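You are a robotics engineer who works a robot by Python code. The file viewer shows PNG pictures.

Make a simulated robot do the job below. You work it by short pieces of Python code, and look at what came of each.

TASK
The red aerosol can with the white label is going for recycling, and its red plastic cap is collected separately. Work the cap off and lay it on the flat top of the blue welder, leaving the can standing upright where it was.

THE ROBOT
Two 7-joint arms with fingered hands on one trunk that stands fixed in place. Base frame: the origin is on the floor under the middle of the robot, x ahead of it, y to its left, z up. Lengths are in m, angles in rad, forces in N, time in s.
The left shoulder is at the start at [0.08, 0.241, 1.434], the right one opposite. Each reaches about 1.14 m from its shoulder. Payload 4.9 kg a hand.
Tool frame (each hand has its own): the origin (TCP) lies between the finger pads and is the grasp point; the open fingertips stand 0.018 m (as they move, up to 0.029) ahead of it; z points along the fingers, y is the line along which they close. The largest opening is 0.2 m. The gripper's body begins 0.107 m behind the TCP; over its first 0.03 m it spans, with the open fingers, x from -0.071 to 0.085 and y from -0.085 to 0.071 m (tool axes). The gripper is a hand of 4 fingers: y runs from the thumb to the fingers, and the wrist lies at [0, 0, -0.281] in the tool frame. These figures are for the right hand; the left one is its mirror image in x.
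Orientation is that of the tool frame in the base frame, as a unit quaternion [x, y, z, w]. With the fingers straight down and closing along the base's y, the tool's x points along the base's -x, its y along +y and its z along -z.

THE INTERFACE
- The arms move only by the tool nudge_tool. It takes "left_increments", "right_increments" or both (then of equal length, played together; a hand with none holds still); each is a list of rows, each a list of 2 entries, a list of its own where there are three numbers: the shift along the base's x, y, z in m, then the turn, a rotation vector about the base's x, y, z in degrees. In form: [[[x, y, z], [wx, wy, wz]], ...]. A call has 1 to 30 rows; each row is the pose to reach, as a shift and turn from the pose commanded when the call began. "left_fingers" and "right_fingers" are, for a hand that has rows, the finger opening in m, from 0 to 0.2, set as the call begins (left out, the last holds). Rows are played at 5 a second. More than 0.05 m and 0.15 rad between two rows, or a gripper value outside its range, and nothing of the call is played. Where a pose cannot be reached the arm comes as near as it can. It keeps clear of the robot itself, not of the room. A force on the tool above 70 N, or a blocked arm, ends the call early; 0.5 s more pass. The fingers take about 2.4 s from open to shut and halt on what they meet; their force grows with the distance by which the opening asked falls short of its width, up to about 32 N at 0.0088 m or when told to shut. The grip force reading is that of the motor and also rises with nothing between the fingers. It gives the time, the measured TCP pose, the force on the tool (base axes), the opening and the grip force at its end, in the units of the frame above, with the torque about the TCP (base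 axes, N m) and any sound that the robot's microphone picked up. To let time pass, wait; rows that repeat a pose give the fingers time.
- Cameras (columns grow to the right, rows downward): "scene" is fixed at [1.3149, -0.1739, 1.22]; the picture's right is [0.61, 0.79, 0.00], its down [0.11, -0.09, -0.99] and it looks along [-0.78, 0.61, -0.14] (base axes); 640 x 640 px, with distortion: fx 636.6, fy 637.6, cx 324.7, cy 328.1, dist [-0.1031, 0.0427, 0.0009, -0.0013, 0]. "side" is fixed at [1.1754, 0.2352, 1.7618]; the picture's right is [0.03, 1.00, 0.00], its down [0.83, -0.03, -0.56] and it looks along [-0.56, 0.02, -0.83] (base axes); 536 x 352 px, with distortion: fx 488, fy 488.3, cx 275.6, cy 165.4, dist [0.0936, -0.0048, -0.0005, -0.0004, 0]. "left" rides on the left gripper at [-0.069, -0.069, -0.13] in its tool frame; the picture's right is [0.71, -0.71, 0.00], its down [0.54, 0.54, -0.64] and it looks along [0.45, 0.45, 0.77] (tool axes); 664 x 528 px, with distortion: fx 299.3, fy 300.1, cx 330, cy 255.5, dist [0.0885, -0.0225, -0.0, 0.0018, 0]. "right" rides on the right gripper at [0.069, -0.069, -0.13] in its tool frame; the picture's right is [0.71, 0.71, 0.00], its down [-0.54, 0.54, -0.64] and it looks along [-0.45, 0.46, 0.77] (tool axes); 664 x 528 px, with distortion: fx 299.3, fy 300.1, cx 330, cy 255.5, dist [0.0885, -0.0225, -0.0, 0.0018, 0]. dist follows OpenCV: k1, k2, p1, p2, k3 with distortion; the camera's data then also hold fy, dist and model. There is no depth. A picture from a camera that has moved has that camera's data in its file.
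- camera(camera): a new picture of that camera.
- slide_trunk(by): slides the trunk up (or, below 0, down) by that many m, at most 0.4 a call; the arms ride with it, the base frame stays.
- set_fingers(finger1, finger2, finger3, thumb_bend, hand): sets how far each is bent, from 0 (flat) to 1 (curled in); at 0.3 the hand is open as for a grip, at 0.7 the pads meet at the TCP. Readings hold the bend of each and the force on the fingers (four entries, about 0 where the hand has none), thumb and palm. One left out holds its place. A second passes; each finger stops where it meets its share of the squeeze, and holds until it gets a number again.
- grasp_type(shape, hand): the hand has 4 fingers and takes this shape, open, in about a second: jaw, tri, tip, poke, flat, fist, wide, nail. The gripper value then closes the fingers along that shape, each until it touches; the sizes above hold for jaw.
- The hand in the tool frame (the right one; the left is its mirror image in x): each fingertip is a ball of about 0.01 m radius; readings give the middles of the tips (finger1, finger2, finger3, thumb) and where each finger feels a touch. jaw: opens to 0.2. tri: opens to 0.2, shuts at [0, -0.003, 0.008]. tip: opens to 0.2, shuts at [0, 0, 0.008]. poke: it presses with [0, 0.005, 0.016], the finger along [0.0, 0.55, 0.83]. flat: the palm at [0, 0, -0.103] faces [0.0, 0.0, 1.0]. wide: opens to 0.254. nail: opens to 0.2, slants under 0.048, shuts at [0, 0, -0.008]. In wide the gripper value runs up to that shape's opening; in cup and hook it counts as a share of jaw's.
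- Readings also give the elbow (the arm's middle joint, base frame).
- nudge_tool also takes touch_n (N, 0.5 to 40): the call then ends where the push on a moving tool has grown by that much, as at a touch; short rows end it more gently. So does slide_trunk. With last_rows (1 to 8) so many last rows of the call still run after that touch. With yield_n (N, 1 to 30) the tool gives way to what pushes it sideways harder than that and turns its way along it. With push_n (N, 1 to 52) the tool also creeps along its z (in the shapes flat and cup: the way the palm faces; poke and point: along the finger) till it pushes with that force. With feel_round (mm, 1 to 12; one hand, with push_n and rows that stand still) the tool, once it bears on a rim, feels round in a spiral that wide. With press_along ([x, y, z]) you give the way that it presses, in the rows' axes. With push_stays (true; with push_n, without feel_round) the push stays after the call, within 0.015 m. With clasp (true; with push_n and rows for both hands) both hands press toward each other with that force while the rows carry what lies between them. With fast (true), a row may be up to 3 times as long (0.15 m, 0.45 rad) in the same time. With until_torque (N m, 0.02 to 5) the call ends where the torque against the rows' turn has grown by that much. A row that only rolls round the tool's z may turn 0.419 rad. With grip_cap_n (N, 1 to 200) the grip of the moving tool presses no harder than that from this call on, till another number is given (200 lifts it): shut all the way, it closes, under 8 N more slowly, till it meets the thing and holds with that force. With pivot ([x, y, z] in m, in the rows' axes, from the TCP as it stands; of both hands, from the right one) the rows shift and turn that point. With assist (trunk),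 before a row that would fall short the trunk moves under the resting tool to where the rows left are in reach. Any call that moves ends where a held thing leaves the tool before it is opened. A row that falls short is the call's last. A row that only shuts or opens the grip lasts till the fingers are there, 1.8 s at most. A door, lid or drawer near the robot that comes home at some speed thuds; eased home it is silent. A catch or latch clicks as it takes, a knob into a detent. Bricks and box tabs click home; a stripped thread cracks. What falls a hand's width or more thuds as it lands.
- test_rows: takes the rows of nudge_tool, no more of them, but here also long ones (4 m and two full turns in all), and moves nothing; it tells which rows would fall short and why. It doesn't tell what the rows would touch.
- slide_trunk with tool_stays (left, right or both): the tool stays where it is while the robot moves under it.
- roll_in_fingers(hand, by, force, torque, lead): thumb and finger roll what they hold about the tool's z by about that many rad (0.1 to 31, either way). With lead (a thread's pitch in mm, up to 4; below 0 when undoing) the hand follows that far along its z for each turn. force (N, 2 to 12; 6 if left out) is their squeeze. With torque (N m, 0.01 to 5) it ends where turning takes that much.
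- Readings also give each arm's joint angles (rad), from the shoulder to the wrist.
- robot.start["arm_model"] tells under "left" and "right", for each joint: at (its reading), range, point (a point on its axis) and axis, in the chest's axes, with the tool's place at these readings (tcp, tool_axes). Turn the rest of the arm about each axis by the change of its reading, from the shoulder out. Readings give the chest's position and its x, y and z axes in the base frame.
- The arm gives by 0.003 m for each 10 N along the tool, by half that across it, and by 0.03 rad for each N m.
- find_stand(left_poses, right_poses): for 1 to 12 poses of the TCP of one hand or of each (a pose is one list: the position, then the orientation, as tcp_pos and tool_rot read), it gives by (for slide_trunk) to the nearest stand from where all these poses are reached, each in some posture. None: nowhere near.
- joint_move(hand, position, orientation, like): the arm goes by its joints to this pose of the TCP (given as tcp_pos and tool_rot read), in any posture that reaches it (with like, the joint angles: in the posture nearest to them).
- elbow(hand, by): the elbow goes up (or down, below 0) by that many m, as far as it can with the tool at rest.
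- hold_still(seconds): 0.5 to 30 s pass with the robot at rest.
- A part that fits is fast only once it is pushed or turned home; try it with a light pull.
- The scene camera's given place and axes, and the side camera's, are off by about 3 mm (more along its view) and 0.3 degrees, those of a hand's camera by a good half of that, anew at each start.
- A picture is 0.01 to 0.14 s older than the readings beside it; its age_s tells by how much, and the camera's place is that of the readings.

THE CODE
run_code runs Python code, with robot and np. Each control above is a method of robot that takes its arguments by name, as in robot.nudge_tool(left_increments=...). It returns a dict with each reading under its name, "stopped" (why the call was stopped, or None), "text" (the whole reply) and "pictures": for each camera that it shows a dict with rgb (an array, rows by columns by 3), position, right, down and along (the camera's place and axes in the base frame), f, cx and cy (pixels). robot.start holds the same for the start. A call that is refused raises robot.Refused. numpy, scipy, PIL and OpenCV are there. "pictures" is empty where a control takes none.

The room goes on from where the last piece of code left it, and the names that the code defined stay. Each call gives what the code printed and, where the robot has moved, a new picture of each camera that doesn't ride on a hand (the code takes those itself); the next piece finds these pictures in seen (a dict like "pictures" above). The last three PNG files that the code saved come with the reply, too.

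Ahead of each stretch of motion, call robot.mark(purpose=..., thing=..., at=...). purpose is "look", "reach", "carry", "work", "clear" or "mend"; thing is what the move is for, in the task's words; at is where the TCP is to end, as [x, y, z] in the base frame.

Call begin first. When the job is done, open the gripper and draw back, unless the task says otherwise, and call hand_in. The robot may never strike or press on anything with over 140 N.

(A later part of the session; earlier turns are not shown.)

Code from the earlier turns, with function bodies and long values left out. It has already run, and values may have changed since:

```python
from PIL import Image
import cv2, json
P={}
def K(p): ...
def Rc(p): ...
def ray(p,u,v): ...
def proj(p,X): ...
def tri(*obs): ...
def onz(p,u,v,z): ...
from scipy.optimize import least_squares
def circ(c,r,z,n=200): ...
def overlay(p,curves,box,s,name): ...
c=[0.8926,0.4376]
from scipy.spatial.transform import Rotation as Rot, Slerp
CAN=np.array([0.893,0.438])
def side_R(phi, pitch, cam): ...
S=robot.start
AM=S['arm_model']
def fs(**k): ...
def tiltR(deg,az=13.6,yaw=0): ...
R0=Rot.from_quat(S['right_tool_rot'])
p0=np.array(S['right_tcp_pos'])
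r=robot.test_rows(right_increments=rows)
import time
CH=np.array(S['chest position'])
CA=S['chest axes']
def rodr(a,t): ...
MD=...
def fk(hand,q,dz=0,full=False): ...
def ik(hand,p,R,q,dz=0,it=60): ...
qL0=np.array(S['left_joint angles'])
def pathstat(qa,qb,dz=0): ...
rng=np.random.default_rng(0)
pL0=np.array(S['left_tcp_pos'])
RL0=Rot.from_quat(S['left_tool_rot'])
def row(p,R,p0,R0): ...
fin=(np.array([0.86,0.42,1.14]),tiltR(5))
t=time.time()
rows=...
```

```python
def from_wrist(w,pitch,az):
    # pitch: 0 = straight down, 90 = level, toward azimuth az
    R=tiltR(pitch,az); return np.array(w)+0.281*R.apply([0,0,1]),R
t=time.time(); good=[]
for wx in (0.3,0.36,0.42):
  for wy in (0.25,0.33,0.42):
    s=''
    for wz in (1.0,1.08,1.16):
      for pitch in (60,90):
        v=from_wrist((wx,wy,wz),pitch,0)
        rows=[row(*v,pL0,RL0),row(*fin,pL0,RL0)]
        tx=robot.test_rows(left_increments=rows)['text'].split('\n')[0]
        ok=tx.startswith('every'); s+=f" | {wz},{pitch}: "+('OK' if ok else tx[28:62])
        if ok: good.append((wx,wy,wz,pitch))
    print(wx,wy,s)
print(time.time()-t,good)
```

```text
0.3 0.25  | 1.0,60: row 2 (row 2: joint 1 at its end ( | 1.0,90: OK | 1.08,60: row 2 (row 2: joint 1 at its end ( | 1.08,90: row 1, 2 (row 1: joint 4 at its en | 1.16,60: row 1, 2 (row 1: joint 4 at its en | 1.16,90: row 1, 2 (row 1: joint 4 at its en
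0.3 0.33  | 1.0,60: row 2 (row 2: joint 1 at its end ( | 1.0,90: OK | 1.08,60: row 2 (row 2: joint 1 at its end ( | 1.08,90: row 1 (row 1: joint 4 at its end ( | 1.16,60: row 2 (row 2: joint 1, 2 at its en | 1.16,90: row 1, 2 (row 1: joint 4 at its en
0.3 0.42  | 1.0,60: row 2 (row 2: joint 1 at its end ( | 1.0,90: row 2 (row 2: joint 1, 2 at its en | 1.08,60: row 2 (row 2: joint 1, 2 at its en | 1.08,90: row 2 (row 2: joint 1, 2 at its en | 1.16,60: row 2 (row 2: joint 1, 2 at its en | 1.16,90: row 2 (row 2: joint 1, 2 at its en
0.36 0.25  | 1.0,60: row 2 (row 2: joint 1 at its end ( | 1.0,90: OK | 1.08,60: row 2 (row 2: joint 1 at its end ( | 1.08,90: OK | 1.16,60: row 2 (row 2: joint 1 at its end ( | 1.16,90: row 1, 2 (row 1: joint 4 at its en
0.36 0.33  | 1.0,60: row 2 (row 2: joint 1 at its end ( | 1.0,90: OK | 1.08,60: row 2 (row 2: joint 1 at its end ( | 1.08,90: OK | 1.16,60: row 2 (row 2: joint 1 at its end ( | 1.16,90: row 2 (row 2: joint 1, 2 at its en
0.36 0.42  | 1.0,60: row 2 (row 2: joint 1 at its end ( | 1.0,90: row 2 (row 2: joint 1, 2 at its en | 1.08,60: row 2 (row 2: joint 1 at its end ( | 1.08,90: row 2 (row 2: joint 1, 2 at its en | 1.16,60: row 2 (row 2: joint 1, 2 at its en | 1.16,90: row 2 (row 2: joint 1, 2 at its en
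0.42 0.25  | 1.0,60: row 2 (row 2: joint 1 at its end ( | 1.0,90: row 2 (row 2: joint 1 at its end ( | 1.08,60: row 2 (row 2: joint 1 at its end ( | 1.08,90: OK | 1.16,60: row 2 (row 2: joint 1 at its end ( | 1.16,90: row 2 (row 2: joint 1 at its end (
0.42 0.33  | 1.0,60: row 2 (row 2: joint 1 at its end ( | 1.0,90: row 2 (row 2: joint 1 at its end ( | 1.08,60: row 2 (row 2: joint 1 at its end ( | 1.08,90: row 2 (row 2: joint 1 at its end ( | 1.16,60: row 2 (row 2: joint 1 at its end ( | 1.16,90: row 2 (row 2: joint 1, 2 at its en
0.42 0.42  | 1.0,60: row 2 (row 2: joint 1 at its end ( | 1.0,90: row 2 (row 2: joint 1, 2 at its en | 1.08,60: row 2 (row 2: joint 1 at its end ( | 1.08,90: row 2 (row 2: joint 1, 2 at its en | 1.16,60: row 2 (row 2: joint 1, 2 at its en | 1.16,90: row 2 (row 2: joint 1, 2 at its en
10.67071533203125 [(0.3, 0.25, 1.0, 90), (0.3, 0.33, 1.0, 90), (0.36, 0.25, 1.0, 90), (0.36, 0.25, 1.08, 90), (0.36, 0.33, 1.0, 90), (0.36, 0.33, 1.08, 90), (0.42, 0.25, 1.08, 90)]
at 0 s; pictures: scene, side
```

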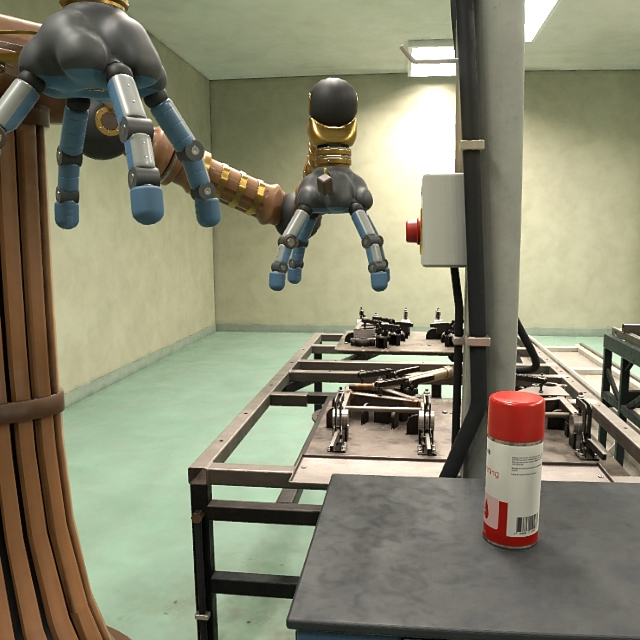

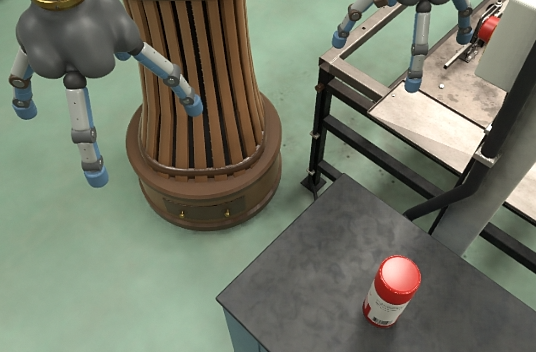

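```python
from scipy.interpolate import CubicSpline
def ease(s,b=0.75): s=np.clip(s,0,1); return b*(3*s**2-2*s**3)+(1-b)*s
HOV=np.array([0.884,0.436,1.10])
def leftpath(via,pm=90,N=30,k=15):
    cs=CubicSpline([0,k/N,1],np.array([pL0,via,HOV]),bc_type='clamped')
    out=[]
    for i in range(1,N+1):
        a=ease(i/k,0.7) if i<=k else ease((N-i)/(N-k),0.7)
        out.append((cs(i/N),tiltR(pm*a,0)))
    return out
def torows(path,p0,R0):
    rows=[row(p,R,p0,R0) for p,R in path]
    ps=[p0]+[p for p,R in path]; Rs=[R0]+[R for p,R in path]
    print('max step',max(np.linalg.norm(ps[i+1]-ps[i]) for i in range(len(path))).round(4),round(max((Rs[i+1]*Rs[i].inv()).magnitude() for i in range(len(path))),4))
    return rows
def handpts(p,R,gap,hand):
    r=gap/2+0.01; sx=-1 if hand=='left' else 1
    L=[]
    for d in ([1,0],[0,1],[-1,0],[0,-1]):
        for f in (0,0.25,0.5,0.75,1):
            rr=0.059+(r-0.059)*min(1,f*1.3); L.append([d[0]*rr,d[1]*rr,-0.107+f*0.126,0.013 if f<1 else 0.0105])
    L+=[[0.069*sx,-0.069,-0.13,0.022],[0,0,-0.14,0.065],[0,0,-0.21,0.05],[0,0,-0.281,0.055]]
    L=np.array(L); return p+R.apply(L[:,:3]),L[:,3]
def d_box(X):   # stop box, button and pillar, as one generous upright block turned 45 degrees
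    u=np.array([0.707,0.707,0]);v=np.array([0.707,-0.707,0])
    c=np.array([0.571,0.590,1.2275]); a=(X-c)@u; b=(X-c)@v; z=X[:,2]
    def bx(a0,a1,b0,b1,z0,z1): return np.linalg.norm(np.c_[np.maximum(0,np.maximum(a0-a,a-a1)),np.maximum(0,np.maximum(b0-b,b-b1)),np.maximum(0,np.maximum(z0-z,z-z1))],axis=1)
    return np.min([bx(-0.018,0.02,-0.022,0.022,1.2,1.255),bx(0.012,0.09,-0.05,0.05,1.16,1.32),bx(0.075,0.22,-0.08,0.09,0,3)],axis=0)
def d_can(X):
    return np.hypot(np.maximum(0,np.linalg.norm(X[:,:2]-CAN,axis=1)-0.033),np.maximum(0,X[:,2]-1.037))
for via in [(0.65,0.29,1.08),(0.66,0.30,1.09),(0.65,0.31,1.10),(0.67,0.28,1.09),(0.64,0.31,1.07),(0.63,0.28,1.07)]:
    path=leftpath(np.array(via)); rows=torows(path,pL0,RL0)
    db=[];dc=[]
    for i,(p,R) in enumerate(path):
        X,r=handpts(p,R,0.2 if i<6 else 0.12,'left'); db.append((d_box(X)-r).min()); dc.append((d_can(X)-r).min())
    print(via,robot.test_rows(left_increments=rows)['text'].split('\n')[0][:200],'box',np.round(min(db),3),np.argmin(db),'can',np.round(min(dc),3))
```

```text
max step 0.0247 0.1412
(0.65, 0.29, 1.08) left hand would fall short: row 7, 8, 9, 10, 11, 12, 13, 22, 23, 24, 25, 26, 27, 28, 29, 30 (row 7: joint 4 at its end (1 is at the shoulder); short by 0.006 m and 0.035 rad; another posture of the ar box 0.043 0 can 0.03
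max step 0.0234 0.1412
(0.66, 0.3, 1.09) left hand would fall short: row 8, 9, 10, 11, 12, 22, 23, 24, 25, 26, 27, 28, 29, 30 (row 8: joint 4 at its end (1 is at the shoulder); short by 0.022 m and 0.14 rad; another posture of the arm reache box 0.043 0 can 0.032
max step 0.0237 0.1412
(0.65, 0.31, 1.1) left hand would fall short: row 8, 9, 10, 11, 12, 13, 22, 23, 24, 25, 26, 27, 28, 29, 30 (row 8: joint 4 at its end (1 is at the shoulder); short by 0.022 m and 0.157 rad; another posture of the arm r box 0.043 0 can 0.036
max step 0.025 0.1412
(0.67, 0.28, 1.09) left hand would fall short: row 8, 9, 10, 11, 12, 22, 23, 24, 25, 26, 27, 28, 29, 30 (row 8: joint 4 at its end (1 is at the shoulder); short by 0.025 m and 0.14 rad; another posture of the arm reache box 0.043 0 can 0.031
max step 0.0246 0.1412
(0.64, 0.31, 1.07) left hand would fall short: row 8, 9, 10, 11, 12 (row 8: joint 4 at its end (1 is at the shoulder); short by 0.022 m and 0.14 rad; another posture of the arm reaches the last pose; with assist the rob box 0.043 0 can 0.03
max step 0.0269 0.1412
(0.63, 0.28, 1.07) left hand would fall short: row 7, 8, 9, 10, 11, 12, 13, 14, 15, 22, 23, 24, 25, 26, 27, 28, 29, 30 (row 7: joint 4 at its end (1 is at the shoulder); short by 0.015 m and 0.105 rad; another posture o box 0.044 0 can 0.029
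at 0 s; pictures: scene, side
```

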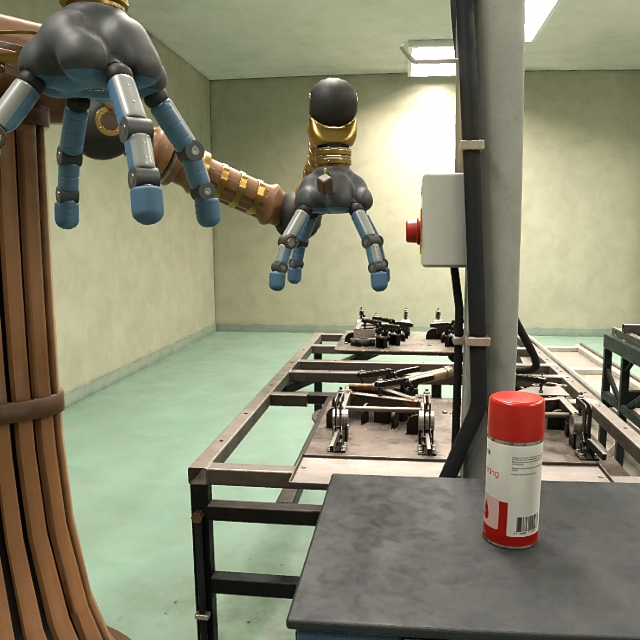

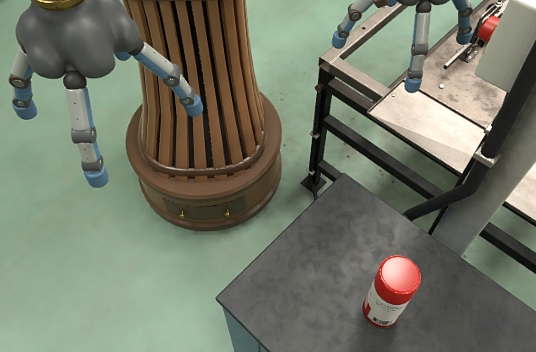

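```python
W0=pL0-0.281*RL0.apply([0,0,1]); W1=HOV+[0,0,0.281]
def leftpath2(wv,pm=90,N=30,k=15,bulge=0.04,az=0):
    wv=np.array(wv); out=[]
    for i in range(1,N+1):
        if i<=k:
            a=ease(i/k,0.7); w=W0+(wv-W0)*a+bulge*np.sin(np.pi*a)*np.array([0.2,0.9,-0.4])
        else:
            a=ease((N-i)/(N-k),0.7); w=W1+(wv-W1)*a+0.07*np.sin(np.pi*a)*np.array([-0.7,0,0.7])
        R=tiltR(pm*a,az); out.append((w+0.281*R.apply([0,0,1]),R))
    return out
def torows(path,p0,R0,v=False):
    rows=[row(p,R,p0,R0) for p,R in path]
    ps=[p0]+[p for p,R in path]; Rs=[R0]+[R for p,R in path]
    if v: print('max step',max(np.linalg.norm(ps[i+1]-ps[i]) for i in range(len(path))).round(4),round(max((Rs[i+1]*Rs[i].inv()).magnitude() for i in range(len(path))),4))
    return rows
for wz in (1.04,1.08,1.12):
  for wx in (0.32,0.35,0.38,0.41):
    s=''
    for wy in (0.26,0.29,0.32,0.35):
        path=leftpath2((wx,wy,wz)); rows=torows(path,pL0,RL0)
        tx=robot.test_rows(left_increments=rows)['text'].split('\n')[0]
        s+=f' | {wy}: '+('OK' if tx.startswith('every') else tx[tx.find('(')+1:tx.find('(')+24])
    print(wz,wx,s)
```

```text
1.04 0.32  | 0.26: OK | 0.29: OK | 0.32: row 24: joint 1 at its  | 0.35: row 24: joint 1 at its 
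1.04 0.35  | 0.26: OK | 0.29: OK | 0.32: row 23: joint 1 at its  | 0.35: row 24: joint 1 at its 
1.04 0.38  | 0.26: OK | 0.29: row 23: joint 1 at its  | 0.32: row 23: joint 1 at its  | 0.35: row 23: joint 1 at its 
1.04 0.41  | 0.26: OK | 0.29: row 22: joint 1 at its  | 0.32: row 23: joint 1 at its  | 0.35: row 23: joint 1 at its 
1.08 0.32  | 0.26: row 23: joint 1 at its  | 0.29: row 23: joint 1 at its  | 0.32: row 24: joint 1 at its  | 0.35: row 24: joint 1, 2 at i
1.08 0.35  | 0.26: row 23: joint 1 at its  | 0.29: row 23: joint 1 at its  | 0.32: row 23: joint 1, 2 at i | 0.35: row 23: joint 1, 2 at i
1.08 0.38  | 0.26: row 22: joint 1 at its  | 0.29: row 23: joint 1 at its  | 0.32: row 23: joint 1 at its  | 0.35: row 23: joint 1 at its 
1.08 0.41  | 0.26: row 22: joint 1 at its  | 0.29: row 22: joint 1 at its  | 0.32: row 23: joint 1 at its  | 0.35: row 23: joint 1 at its 
1.12 0.32  | 0.26: row 23: joint 1 at its  | 0.29: row 23: joint 1, 2 at i | 0.32: row 23: joint 1, 2 at i | 0.35: row 24: joint 1, 2 at i
1.12 0.35  | 0.26: row 23: joint 1 at its  | 0.29: row 23: joint 1 at its  | 0.32: row 23: joint 1, 2 at i | 0.35: row 23: joint 1, 2 at i
1.12 0.38  | 0.26: row 22: joint 1 at its  | 0.29: row 23: joint 1 at its  | 0.32: row 23: joint 1 at its  | 0.35: row 23: joint 1 at its 
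1.12 0.41  | 0.26: row 22: joint 1 at its  | 0.29: row 22: joint 1 at its  | 0.32: row 22: joint 1 at its  | 0.35: row 23: joint 1 at its
at 0 s; pictures: scene, side
```

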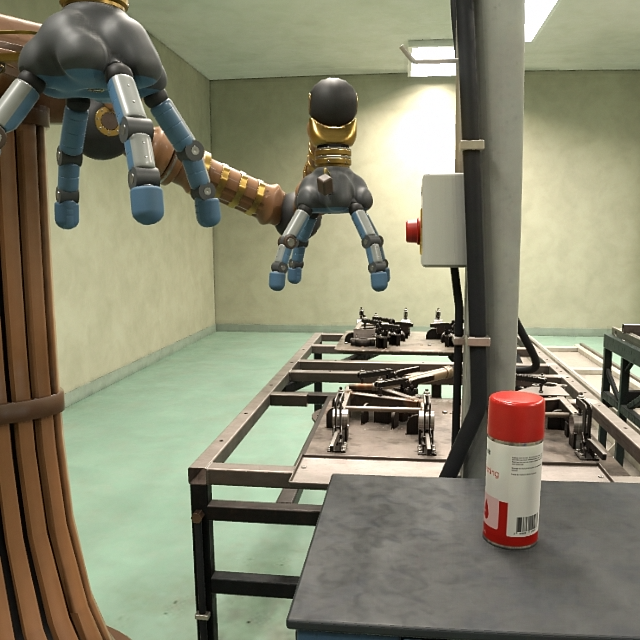

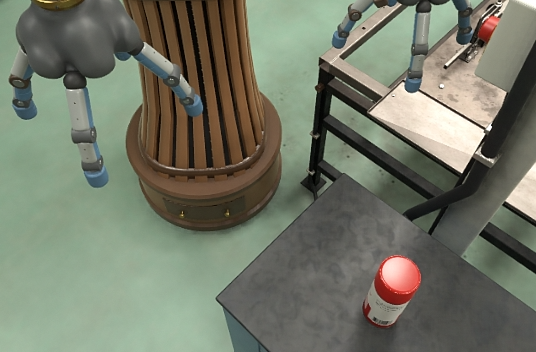

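```python
for wv,pm in [((0.34,0.26,1.03),90),((0.34,0.26,1.03),95),((0.34,0.25,1.05),95),((0.35,0.26,1.04),90)]:
    path=leftpath2(wv,pm); rows=torows(path,pL0,RL0,True)
    print(wv,pm,robot.test_rows(left_increments=rows)['text'].split('\n')[0][:100])
path=leftpath2((0.34,0.26,1.03),90)
q=qL0.copy()
for i,(p,R) in enumerate(path):
    X,r=handpts(p,R,0.2 if i<6 else 0.12,'left')
    q,ok=ik('left',p,R.as_matrix(),q)
    print(i+1,p.round(3),'box',(d_box(X)-r).min().round(3),'can',(d_can(X)-r).min().round(3),'low',(X[:,2]-r).min().round(3),'ymin',(X[:,1]-r).min().round(3),ok,q.round(2),fk('left',q)[0][3].round(2))
```

```text
max step 0.0329 0.1412
(0.34, 0.26, 1.03) 90 every row is in reach
max step 0.033 0.1491
(0.34, 0.26, 1.03) 95 every row is in reach
max step 0.0324 0.1491
(0.34, 0.25, 1.05) 95 every row is in reach
max step 0.0329 0.1412
(0.35, 0.26, 1.04) 90 every row is in reach
1 [0.499 0.483 1.141] box 0.038 can 0.259 low 1.106 ymin 0.362 True [-1.63 -1.14  1.82  2.18  1.3  -1.97  2.11] [0.14 0.65 1.26]
2 [0.513 0.478 1.122] box 0.041 can 0.24 low 1.08 ymin 0.356 True [-1.61 -1.1   1.78  2.19  1.21 -1.9   2.09] [0.14 0.64 1.24]
3 [0.532 0.471 1.099] box 0.045 can 0.219 low 1.048 ymin 0.349 True [-1.58 -1.04  1.74  2.21  1.1  -1.82  2.06] [0.12 0.63 1.22]
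4 [0.552 0.462 1.076] box 0.054 can 0.196 low 1.013 ymin 0.34 True [-1.55 -0.98  1.68  2.23  0.98 -1.71  2.03] [0.11 0.62 1.19]
5 [0.574 0.451 1.054] box 0.062 can 0.174 low 0.98 ymin 0.329 True [-1.5  -0.91  1.6   2.25  0.84 -1.59  2.  ] [0.09 0.6  1.16]
6 [0.595 0.437 1.036] box 0.071 can 0.157 low 0.95 ymin 0.315 True [-1.44 -0.83  1.51  2.26  0.69 -1.45  1.98] [0.08 0.57 1.13]
7 [0.614 0.419 1.022] box 0.099 can 0.172 low 0.952 ymin 0.328 True [-1.36 -0.75  1.41  2.26  0.55 -1.3   1.95] [0.06 0.54 1.1 ]
8 [0.628 0.399 1.014] box 0.109 can 0.165 low 0.938 ymin 0.308 True [-1.26 -0.67  1.28  2.26  0.4  -1.13  1.93] [0.04 0.51 1.08]
9 [0.638 0.376 1.011] box 0.127 can 0.168 low 0.931 ymin 0.285 True [-1.15 -0.61  1.13  2.26  0.26 -0.96  1.94] [0.01 0.48 1.06]
10 [0.642 0.352 1.011] box 0.15 can 0.18 low 0.929 ymin 0.261 True [-1.03 -0.57  0.97  2.25  0.11 -0.79  1.97] [-0.01  0.45  1.05]
11 [0.642 0.327 1.015] box 0.174 can 0.193 low 0.932 ymin 0.236 True [-0.91 -0.54  0.82  2.23 -0.05 -0.63  2.02] [-0.02  0.42  1.04]
12 [0.638 0.305 1.019] box 0.197 can 0.201 low 0.936 ymin 0.214 True [-0.77 -0.51  0.66  2.21 -0.22 -0.48  2.1 ] [-0.04  0.39  1.03]
13 [0.632 0.285 1.024] box 0.217 can 0.212 low 0.941 ymin 0.194 True [-0.61 -0.49  0.5   2.19 -0.38 -0.36  2.17] [-0.05  0.36  1.02]
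14 [0.626 0.27  1.027] box 0.233 can 0.223 low 0.945 ymin 0.179 True [-0.45 -0.47  0.36  2.17 -0.52 -0.25  2.24] [-0.06  0.33  1.02]
15 [0.621 0.26  1.03 ] box 0.243 can 0.232 low 0.947 ymin 0.169 True [-0.32 -0.46  0.25  2.15 -0.61 -0.17  2.28] [-0.07  0.3   1.02]
16 [0.632 0.265 1.032] box 0.237 can 0.219 low 0.95 ymin 0.174 True [-0.48 -0.45  0.37  2.17 -0.52 -0.27  2.25] [-0.06  0.33  1.02]
17 [0.648 0.273 1.035] box 0.227 can 0.202 low 0.952 ymin 0.182 True [-0.67 -0.45  0.53  2.19 -0.38 -0.41  2.17] [-0.03  0.36  1.02]
18 [0.667 0.283 1.038] box 0.215 can 0.18 low 0.955 ymin 0.192 True [-0.85 -0.43  0.72  2.2  -0.2  -0.56  2.05] [-0.    0.38  1.02]
19 [0.688 0.296 1.042] box 0.201 can 0.157 low 0.959 ymin 0.205 True [-1.01 -0.37  0.93  2.21 -0.02 -0.75  1.9 ] [0.03 0.38 1.01]
20 [0.709 0.31  1.046] box 0.187 can 0.133 low 0.965 ymin 0.219 True [-1.18 -0.25  1.2   2.19  0.13 -0.96  1.7 ] [0.08 0.35 1.  ]
21 [0.73  0.324 1.05 ] box 0.175 can 0.11 low 0.971 ymin 0.233 True [-1.81 -0.15  1.93  2.15  0.19 -1.2   1.55] [0.14 0.31 1.  ]
22 [0.751 0.34  1.054] box 0.161 can 0.087 low 0.978 ymin 0.249 False [-1.87 -0.52  1.81  2.07  0.32 -1.31  1.89] [0.19 0.45 1.05]
23 [0.772 0.356 1.058] box 0.152 can 0.066 low 0.987 ymin 0.265 False [-1.87 -0.95  1.64  1.97  0.58 -1.27  2.22] [0.23 0.58 1.18]
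24 [0.793 0.372 1.061] box 0.138 can 0.047 low 0.997 ymin 0.281 False [-1.87 -1.15  1.6   1.85  0.81 -1.26  2.28] [0.24 0.62 1.25]
25 [0.813 0.386 1.066] box 0.138 can 0.032 low 1.008 ymin 0.295 False [-1.87 -1.15  1.68  1.72  0.94 -1.36  2.18] [0.24 0.62 1.26]
26 [0.833 0.4   1.072] box 0.133 can 0.024 low 1.022 ymin 0.309 False [-1.87 -1.15  1.74  1.59  1.04 -1.46  2.12] [0.24 0.62 1.26]
27 [0.85  0.413 1.079] box 0.142 can 0.025 low 1.036 ymin 0.322 False [-1.87 -1.15  1.79  1.47  1.12 -1.54  2.07] [0.24 0.62 1.26]
28 [0.865 0.423 1.087] box 0.158 can 0.031 low 1.05 ymin 0.332 False [-1.87 -1.15  1.81  1.37  1.17 -1.61  2.03] [0.24 0.62 1.26]
29 [0.877 0.431 1.095] box 0.169 can 0.037 low 1.062 ymin 0.34 False [-1.87 -1.15  1.83  1.29  1.22 -1.66  2.01] [0.24 0.62 1.26]
30 [0.884 0.436 1.1  ] box 0.175 can 0.042 low 1.071 ymin 0.345 False [-1.87 -1.15  1.84  1.24  1.24 -1.69  2.  ] [0.24 0.62 1.26]
at 0 s; pictures: scene, side
```

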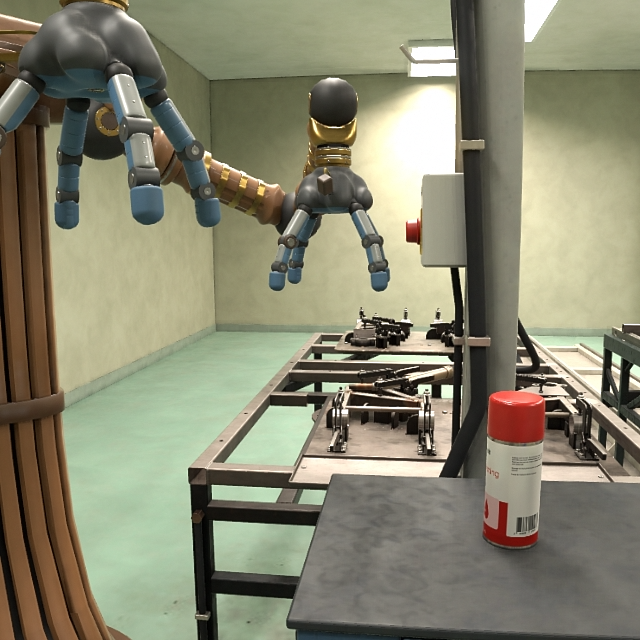

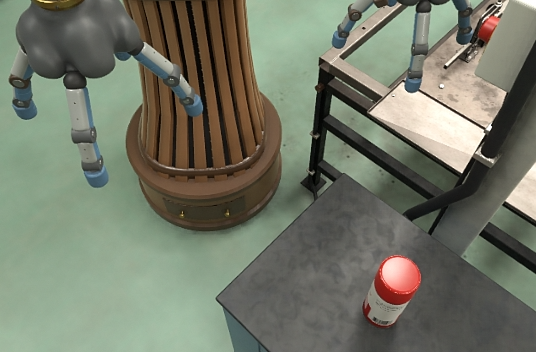

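```python
def show(r,h=('left','right')):
    print('stopped',r['stopped'],'t',r.get('time'))
    for k in h:
        print(k,{n:r.get(k+'_'+n) for n in ['tcp_pos','tool_rot','contact_force','wrist_torque','finger_gap','finger_force','finger forces','joint angles','elbow']})
    print('chest',r.get('chest position'))
path=leftpath2((0.34,0.26,1.03),90)
robot.mark(purpose='reach',thing='red plastic cap',at=[float(v) for v in HOV])
r=robot.nudge_tool(left_increments=torows(path[:15],pL0,RL0),left_fingers=0.10)
cmdL=path[14]
print(r['text'])
```

```text
time: 3.5
left_tcp_pos: [0.6222, 0.2603, 1.0294]
left_tool_rot: [0.0, 0.708, 0.0, 0.706]
left_contact_force: [-0.4, 1.1, 0.8]
left_wrist_torque: [-0.01, 0.05, -0.03]
left_finger_gap: 0.1008
left_finger_force: 0.0
left_shape: jaw
left_bend: [0.5, 0.5, 0.5, 0.5]
left_finger forces: [0.0, 0.0, 0.1, 0.1, 0.1, 0.0]
left_fingertips: [[-0.06, 0.0002, 0.0081], [-0.0001, 0.0604, 0.0081], [0.0596, -0.0007, 0.0074], [0.0002, -0.0598, 0.0081]]
left_joint angles: [-0.335, -0.471, 0.251, 2.162, -0.661, -0.182, 2.337]
left_elbow: [-0.0766, 0.304, 1.0205]
right_tcp_pos: [0.7217, 0.0242, 1.2483]
right_tool_rot: [0.0, 1.0, -0.001, 0.0]
right_contact_force: [0.1, -0.8, -1.0]
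right_wrist_torque: [0.0, 0.0, 0.05]
right_finger_gap: 0.2
right_finger_force: 0.1
right_shape: jaw
right_bend: [0.3, 0.3, 0.3, 0.3]
right_finger forces: [0.1, 0.1, 0.1, 0.0, 0.0, 0.1]
right_fingertips: [[0.1097, -0.0005, 0.0078], [-0.0003, 0.1087, 0.0075], [-0.1088, 0.0004, 0.0077], [-0.0008, -0.1097, 0.008]]
right_joint angles: [0.218, 1.37, -1.091, 1.463, 1.292, -2.014, -0.442]
right_elbow: [0.5204, -0.3003, 1.3645]
left joints allow a turn about the tool's z of: [6.283, -2.094]
trunk travel left (down, up): [-0.452, 0.388]
chest position: [0.0051, 0.0011, 1.4342]
chest axes: [[1.0, -0.0001, -0.0036], [0.0001, 1.0, -0.0007], [0.0036, 0.0007, 1.0]]
at 4 s; pictures: scene, side
```

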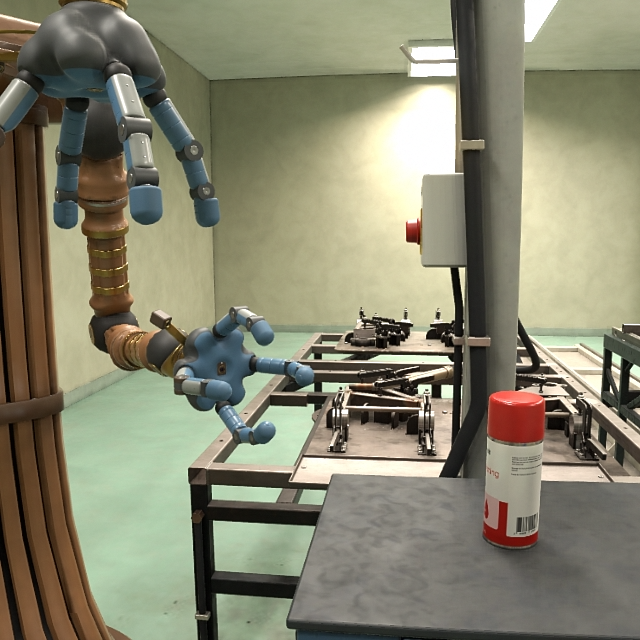

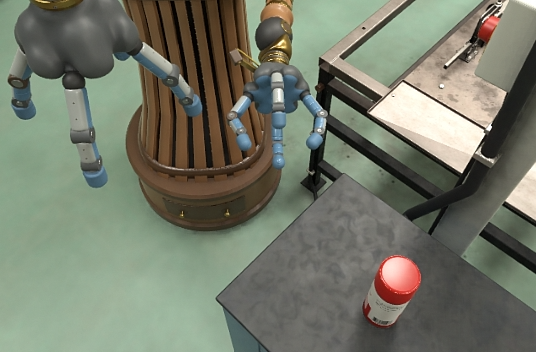

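```python
P1=dict(seen); r1=r
pl=np.array(r['left_tcp_pos']); Rl=Rot.from_quat(r['left_tool_rot'])
tips=pl+Rl.apply(r['left_fingertips'])
pr=np.array(r['right_tcp_pos']); Rr=Rot.from_quat(r['right_tool_rot'])
tipsr=pr+Rr.apply(r['right_fingertips'])
def overlay(p,curves,box,s,name,rad=1):
    im=np.array(Image.fromarray(p['rgb']).crop(box).resize((int((box[2]-box[0])*s),int((box[3]-box[1])*s)),Image.BICUBIC)).copy()
    for C in curves:
        uv=(proj(p,C)+0.5-np.array(box[:2]))*s-0.5
        for a in uv: cv2.circle(im,(int(round(a[0])),int(round(a[1]))),rad,(255,255,0),-1)
    Image.fromarray(im).save(name)
overlay(P1['scene'],[tips],(140,290,320,460),6,'a.png',3)
overlay(P1['side'],[tips],(215,40,335,175),8,'b.png',3)
P1['left']=robot.camera(camera='left')['pictures']['left']
overlay(P1['left'],[circ(CAN,0.032,z,40) for z in (0.86,0.989,1.034)],(0,0,664,528),1.6,'c.png')
```

```text
at 4 s; pictures: a.png, b.png, c.png
```

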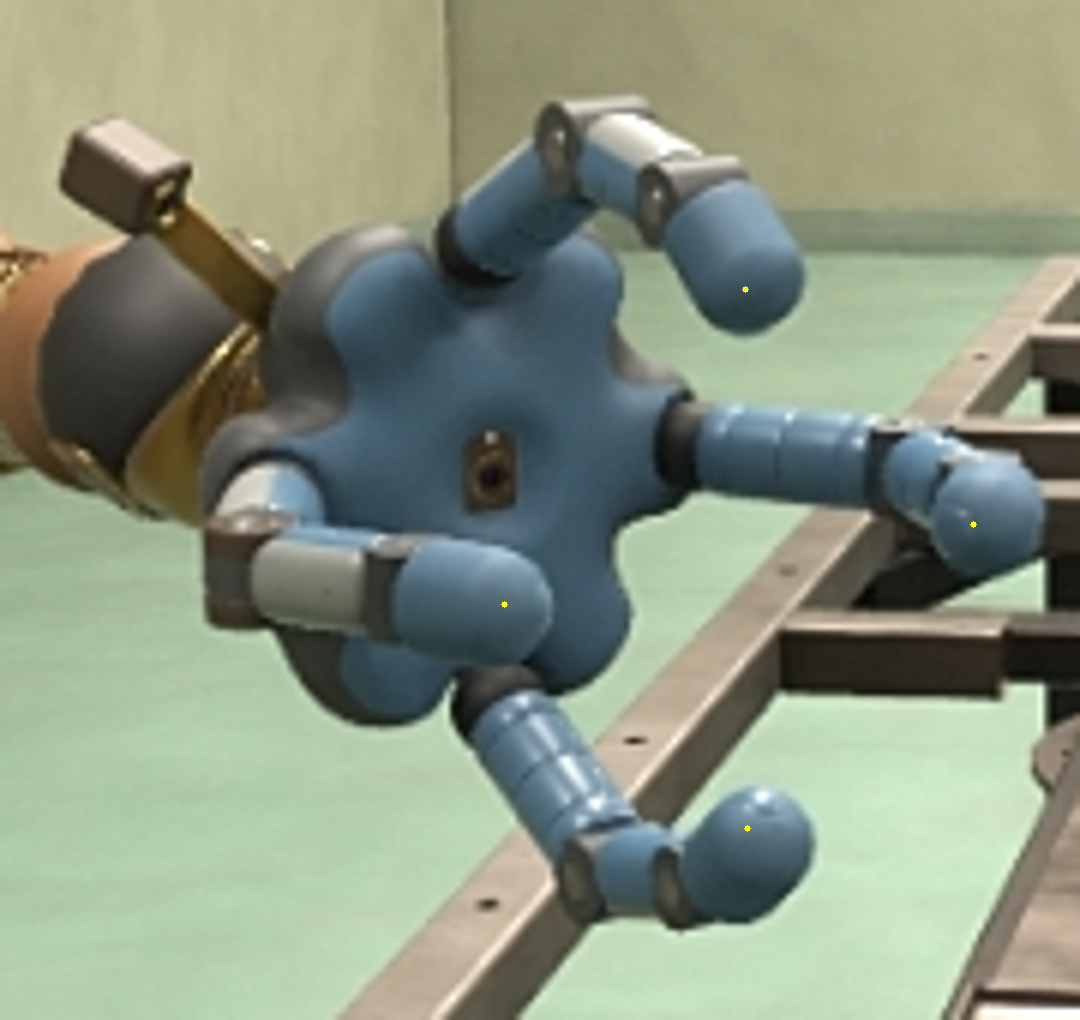

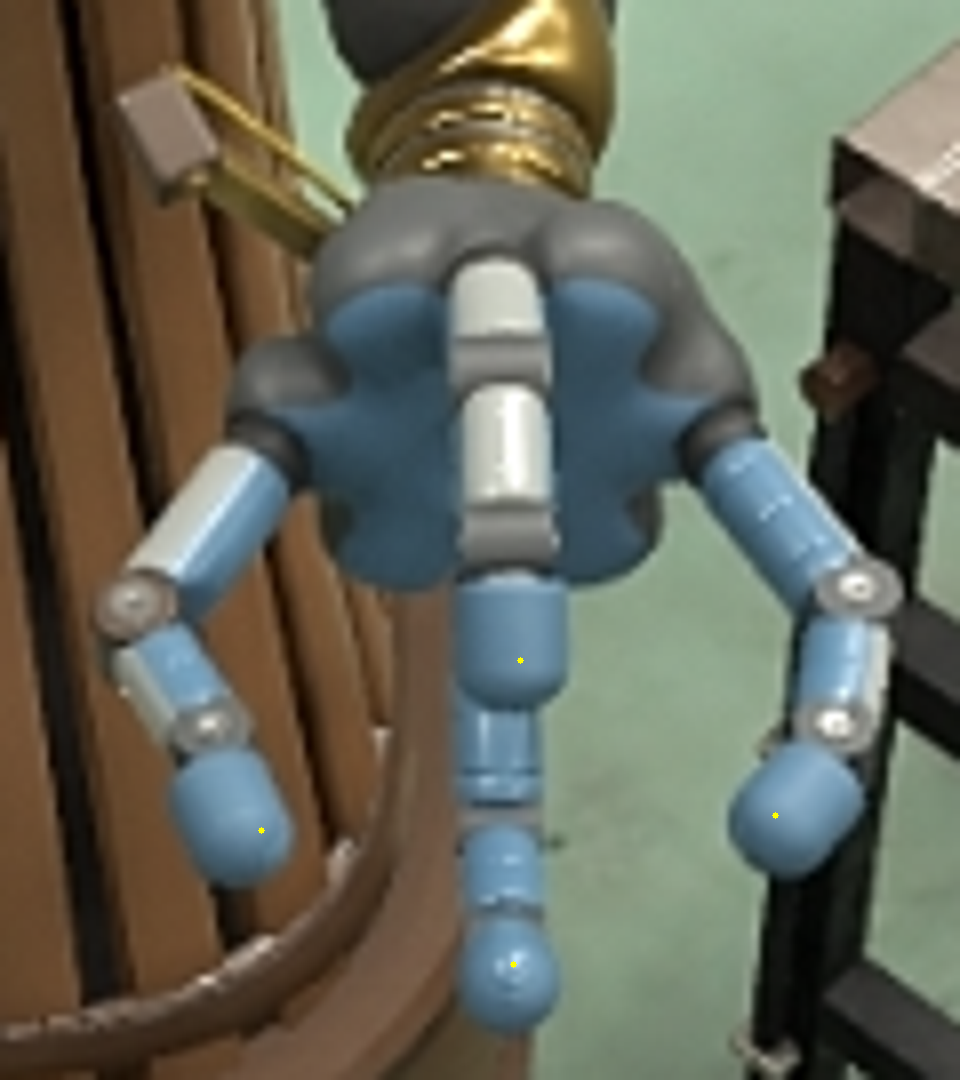

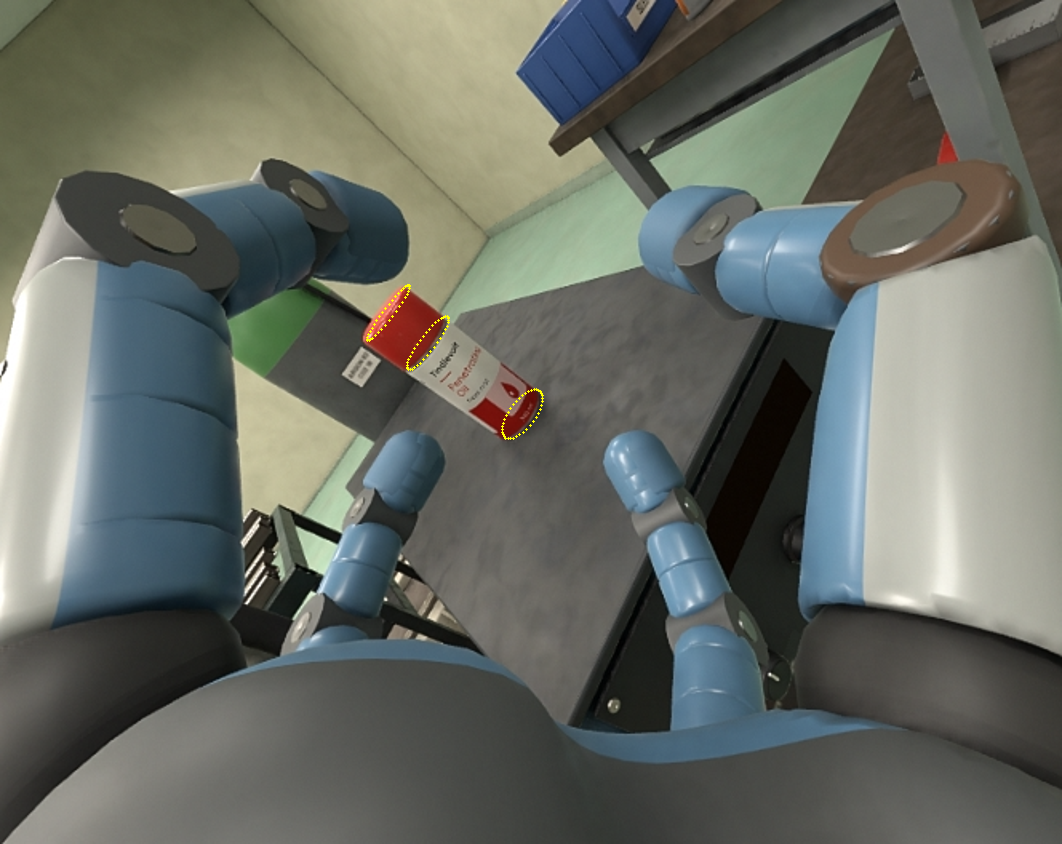

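```python
def crop(p,box,s): return Image.fromarray(p['rgb']).crop(box).resize((int((box[2]-box[0])*s),int((box[3]-box[1])*s)),Image.BICUBIC)
im=Image.new('RGB',(1200,800))
im.paste(crop(P1['scene'],(270,600,310,640),10),(0,0))
im.paste(crop(P1['side'],(200,280,240,320),10),(400,0))
im.paste(crop(P['right'],(300,170,340,210),10),(800,0))
im.paste(crop(P1['scene'],(312,455,352,495),10),(0,400))
im.paste(crop(P1['side'],(322,155,362,195),10),(400,400))
im.paste(crop(P['right'],(505,165,545,205),10),(800,400))
im.save('a.png')
cv=[circ(CAN,0.032,z,80) for z in (0.863,0.989,1.033)]
overlay(P1['left'],cv,(215,165,355,290),8,'b.png')
overlay(P1['scene'],cv,(460,380,570,560),6,'c.png')
```

```text
at 4 s; pictures: a.png, b.png, c.png
```

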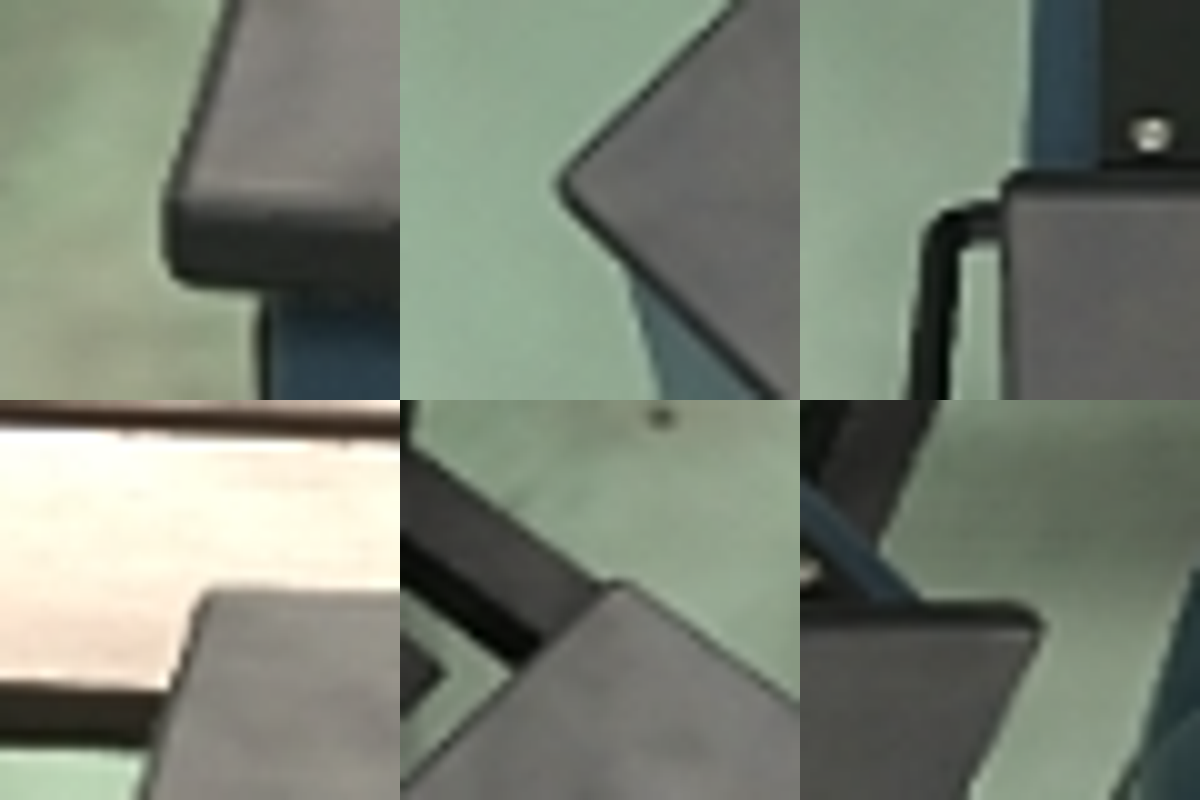

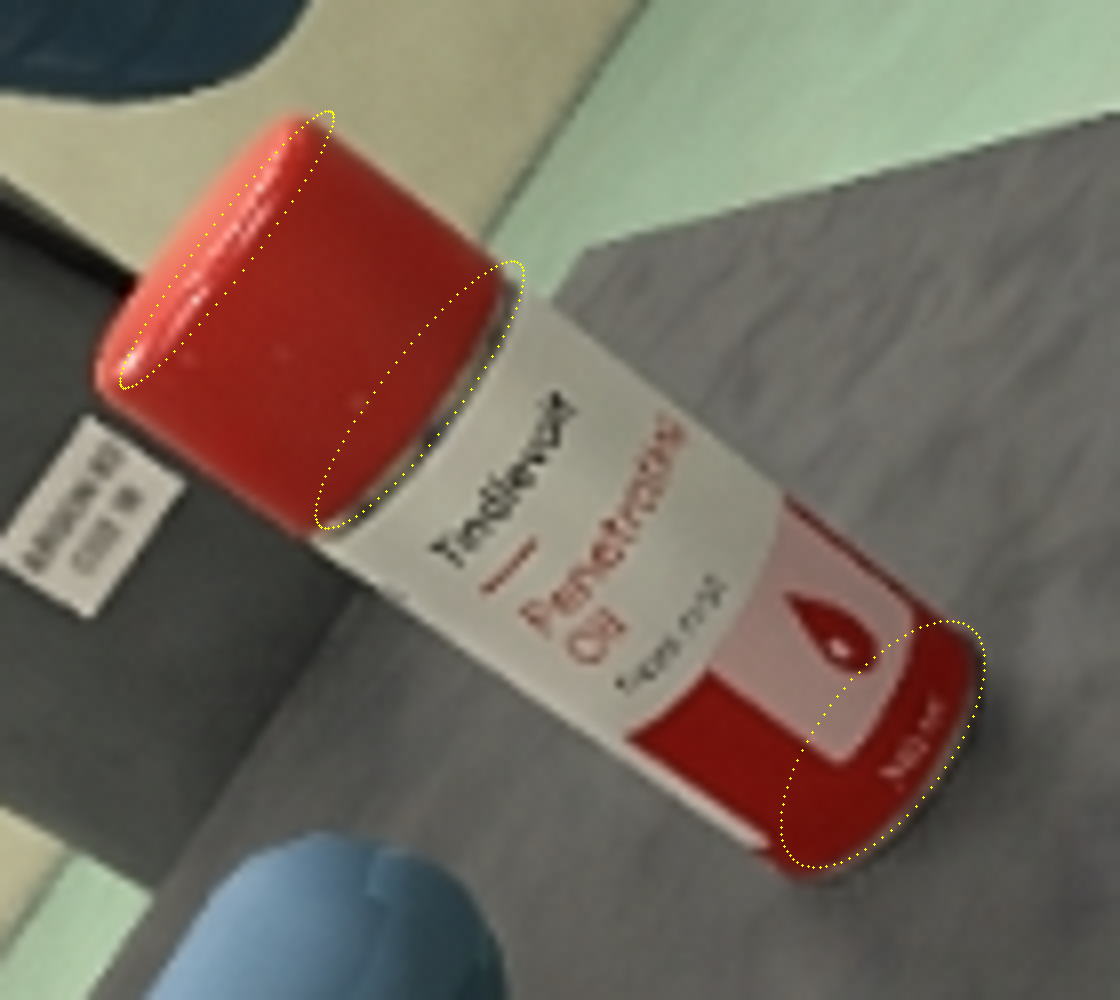

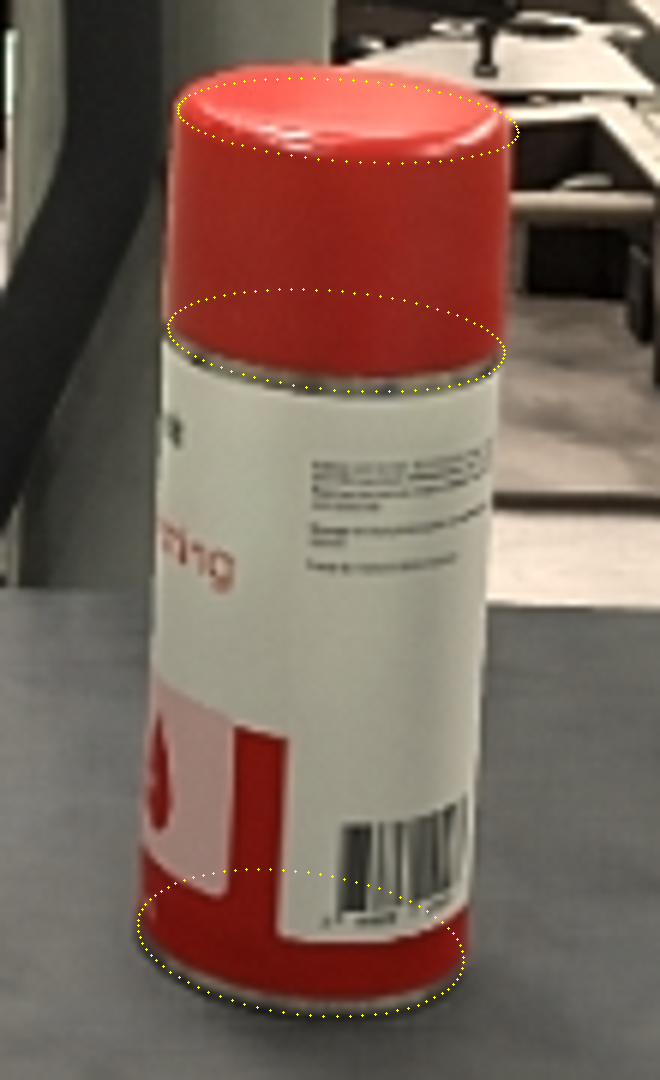

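```python
cams={'scene':P1['scene'],'side':P1['side'],'right':P['right'],'left':P1['left']}
def px(box,s,x,y): return np.array([box[0]+x/s-0.5,box[1]+y/s-0.5])
obs=[('B','scene',(287.0,620.0)),('B','side',(215.8,297.9)),('B','right',(320.3,188.8)),
     ('A','scene',(332.1,473.7)),('A','side',(343.3,172.7)),('A','right',(528.7,187.1)),
     ('C','right',(324.5,373)),('C','left',px((215,165),8,585,248))]
def pc(c,z,cc=CAN): return proj(cams[c],[*cc,z])[0]
obs+=[('top','left',pc('left',1.033)+np.array([-22,4])/8),('mid','left',pc('left',0.989)+np.array([-15,6])/8),('bot','left',pc('left',0.863)+np.array([-2,10])/8),
      ('top','scene',pc('scene',1.033)+np.array([-6,-5])/6),('mid','scene',pc('scene',0.989)+np.array([-3,-14])/6),('bot','scene',pc('scene',0.863)+np.array([3,-3])/6),
      ('top','side',pc('side',1.032,c)+np.array([0,0])/8),('mid','side',pc('side',0.985,c)+np.array([5,-6])/8),('bot','side',pc('side',0.855,c)+np.array([8,-8])/8),
      ('top','right',pc('right',1.032,c)+np.array([13,6])/8),('mid','right',pc('right',0.985,c)+np.array([15,7])/8),('bot','right',pc('right',0.855,c)+np.array([16,8])/8)]
fixed=[('scene',tips.mean(0),np.mean([px((140,290),6,*a) for a in [(745,275),(757,843),(492,603),(988,517)]],0)),
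       ('side',tips.mean(0),np.mean([px((215,40),8,*a) for a in [(512,650),(510,975),(238,830),(783,822)]],0))]
def pert(p,d):
    q=dict(p); R=Rot.from_rotvec(d[3:]); q['position']=p['position']+d[:3]
    for k in ('right','down','along'): q[k]=R.apply(p[k])
    return q
names=list(cams)
def res(x):
    cs={n:pert(cams[n],x[11+6*i:17+6*i]) for i,n in enumerate(names)}
    pt={'A':[*x[5:7],x[2]],'B':[*x[7:9],x[2]],'C':[*x[9:11],x[2]],'bot':[*x[:2],x[2]],'mid':[*x[:2],x[3]],'top':[*x[:2],x[4]]}
    o=[(proj(cs[cn],pt[n])[0]-uv)/0.6 for n,cn,uv in obs]
    o+=[(proj(cs[cn],X)[0]-uv)/0.8 for cn,X,uv in fixed]
    for i,n in enumerate(names):
        k=1 if n in('scene','side') else 0.7
        o+=[x[11+6*i:14+6*i]/(0.003*k),x[14+6*i:17+6*i]/(0.005*k)]
    return np.concatenate(o)
x0=np.r_[CAN,0.86,0.99,1.033,0.588,0.404,0.859,0.134,1.33,0.61,np.zeros(24)]
sol=least_squares(res,x0,x_scale=0.003); sd=np.sqrt(np.diag(np.linalg.inv(sol.jac.T@sol.jac)))
print(sol.x[:11],sd[:5],sol.cost,np.abs(sol.fun).max()); print(sol.x[11:].reshape(4,6))
# second half of the left hand's way
WV=cmdL[0]-0.281*cmdL[1].apply([0,0,1]); qv=np.array(r1['left_joint angles'])
def leftpath3(w1,w2,N=20,hov=HOV):
    W1=hov+[0,0,0.281]; out=[]
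    for i in range(1,N+1):
        s=ease(i/N,0.8); w=(1-s)**3*WV+3*s*(1-s)**2*np.array(w1)+3*s*s*(1-s)*np.array(w2)+s**3*W1
        R=tiltR(90*(1-ease(i/N,0.9)),0); out.append((w+0.281*R.apply([0,0,1]),R))
    return out
for w1 in [(0.46,0.26,1.16),(0.46,0.23,1.16),(0.46,0.20,1.16),(0.46,0.17,1.18)]:
  for w2 in [(0.64,0.30,1.38),(0.64,0.25,1.38)]:
    pth=leftpath3(w1,w2); q=qv.copy(); oks=[];dc=[];ym=[];dq=0
    for p,R in pth:
        qn,ok=ik('left',p,R.as_matrix(),q); dq=max(dq,np.abs(qn-q).max()); q=qn; oks.append(ok); X,rr=handpts(p,R,0.15,'left'); dc.append((d_can(X)-rr).min()); ym.append((X[:,1]-rr).min())
    print(w1,w2,robot.test_rows(left_increments=torows(pth,*cmdL))['text'].split('\n')[0][:60],all(oks),q.round(2),round(dq,2),np.round([min(dc),min(ym)],3))
```

```text
[0.8921 0.4393 0.858  0.9876 1.0315 0.5892 0.4053 0.8599 0.1336 1.3329
 0.6085] [0.0013 0.0014 0.0015 0.0013 0.0012] 12.682026951318008 1.5295740375449896
[[ 0.0016 -0.001  -0.0002 -0.0069  0.0048 -0.0023]
 [ 0.0004  0.0012  0.0005 -0.0014  0.0012 -0.0023]
 [ 0.0021  0.0012 -0.0016 -0.0013 -0.0035  0.0005]
 [ 0.0002 -0.0005 -0.0019 -0.0011  0.0034 -0.0012]]
(0.46, 0.26, 1.16) (0.64, 0.3, 1.38) every row is in reach True [-0.02  1.24  0.79  0.76 -0.76 -1.8   1.07] 0.27 [0.032 0.163]
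(0.46, 0.26, 1.16) (0.64, 0.25, 1.38) every row is in reach True [-0.01  1.24  0.77  0.76 -0.74 -1.8   1.07] 0.24 [0.03  0.163]
(0.46, 0.23, 1.16) (0.64, 0.3, 1.38) every row is in reach True [-0.01  1.23  0.74  0.76 -0.72 -1.81  1.08] 0.22 [0.032 0.156]
(0.46, 0.23, 1.16) (0.64, 0.25, 1.38) every row is in reach True [-0.    1.23  0.73  0.76 -0.7  -1.81  1.08] 0.2 [0.03  0.151]
(0.46, 0.2, 1.16) (0.64, 0.3, 1.38) every row is in reach True [ 0.01  1.22  0.7   0.76 -0.67 -1.82  1.09] 0.19 [0.032 0.145]
(0.46, 0.2, 1.16) (0.64, 0.25, 1.38) every row is in reach True [ 0.01  1.22  0.69  0.76 -0.66 -1.82  1.1 ] 0.18 [0.03  0.139]
(0.46, 0.17, 1.18) (0.64, 0.3, 1.38) every row is in reach True [ 0.02  1.21  0.66  0.76 -0.64 -1.83  1.1 ] 0.18 [0.033 0.133]
(0.46, 0.17, 1.18) (0.64, 0.25, 1.38) every row is in reach True [ 0.02  1.21  0.65  0.76 -0.62 -1.83  1.11] 0.18 [0.032 0.126]
at 4 s; pictures: scene, side
```

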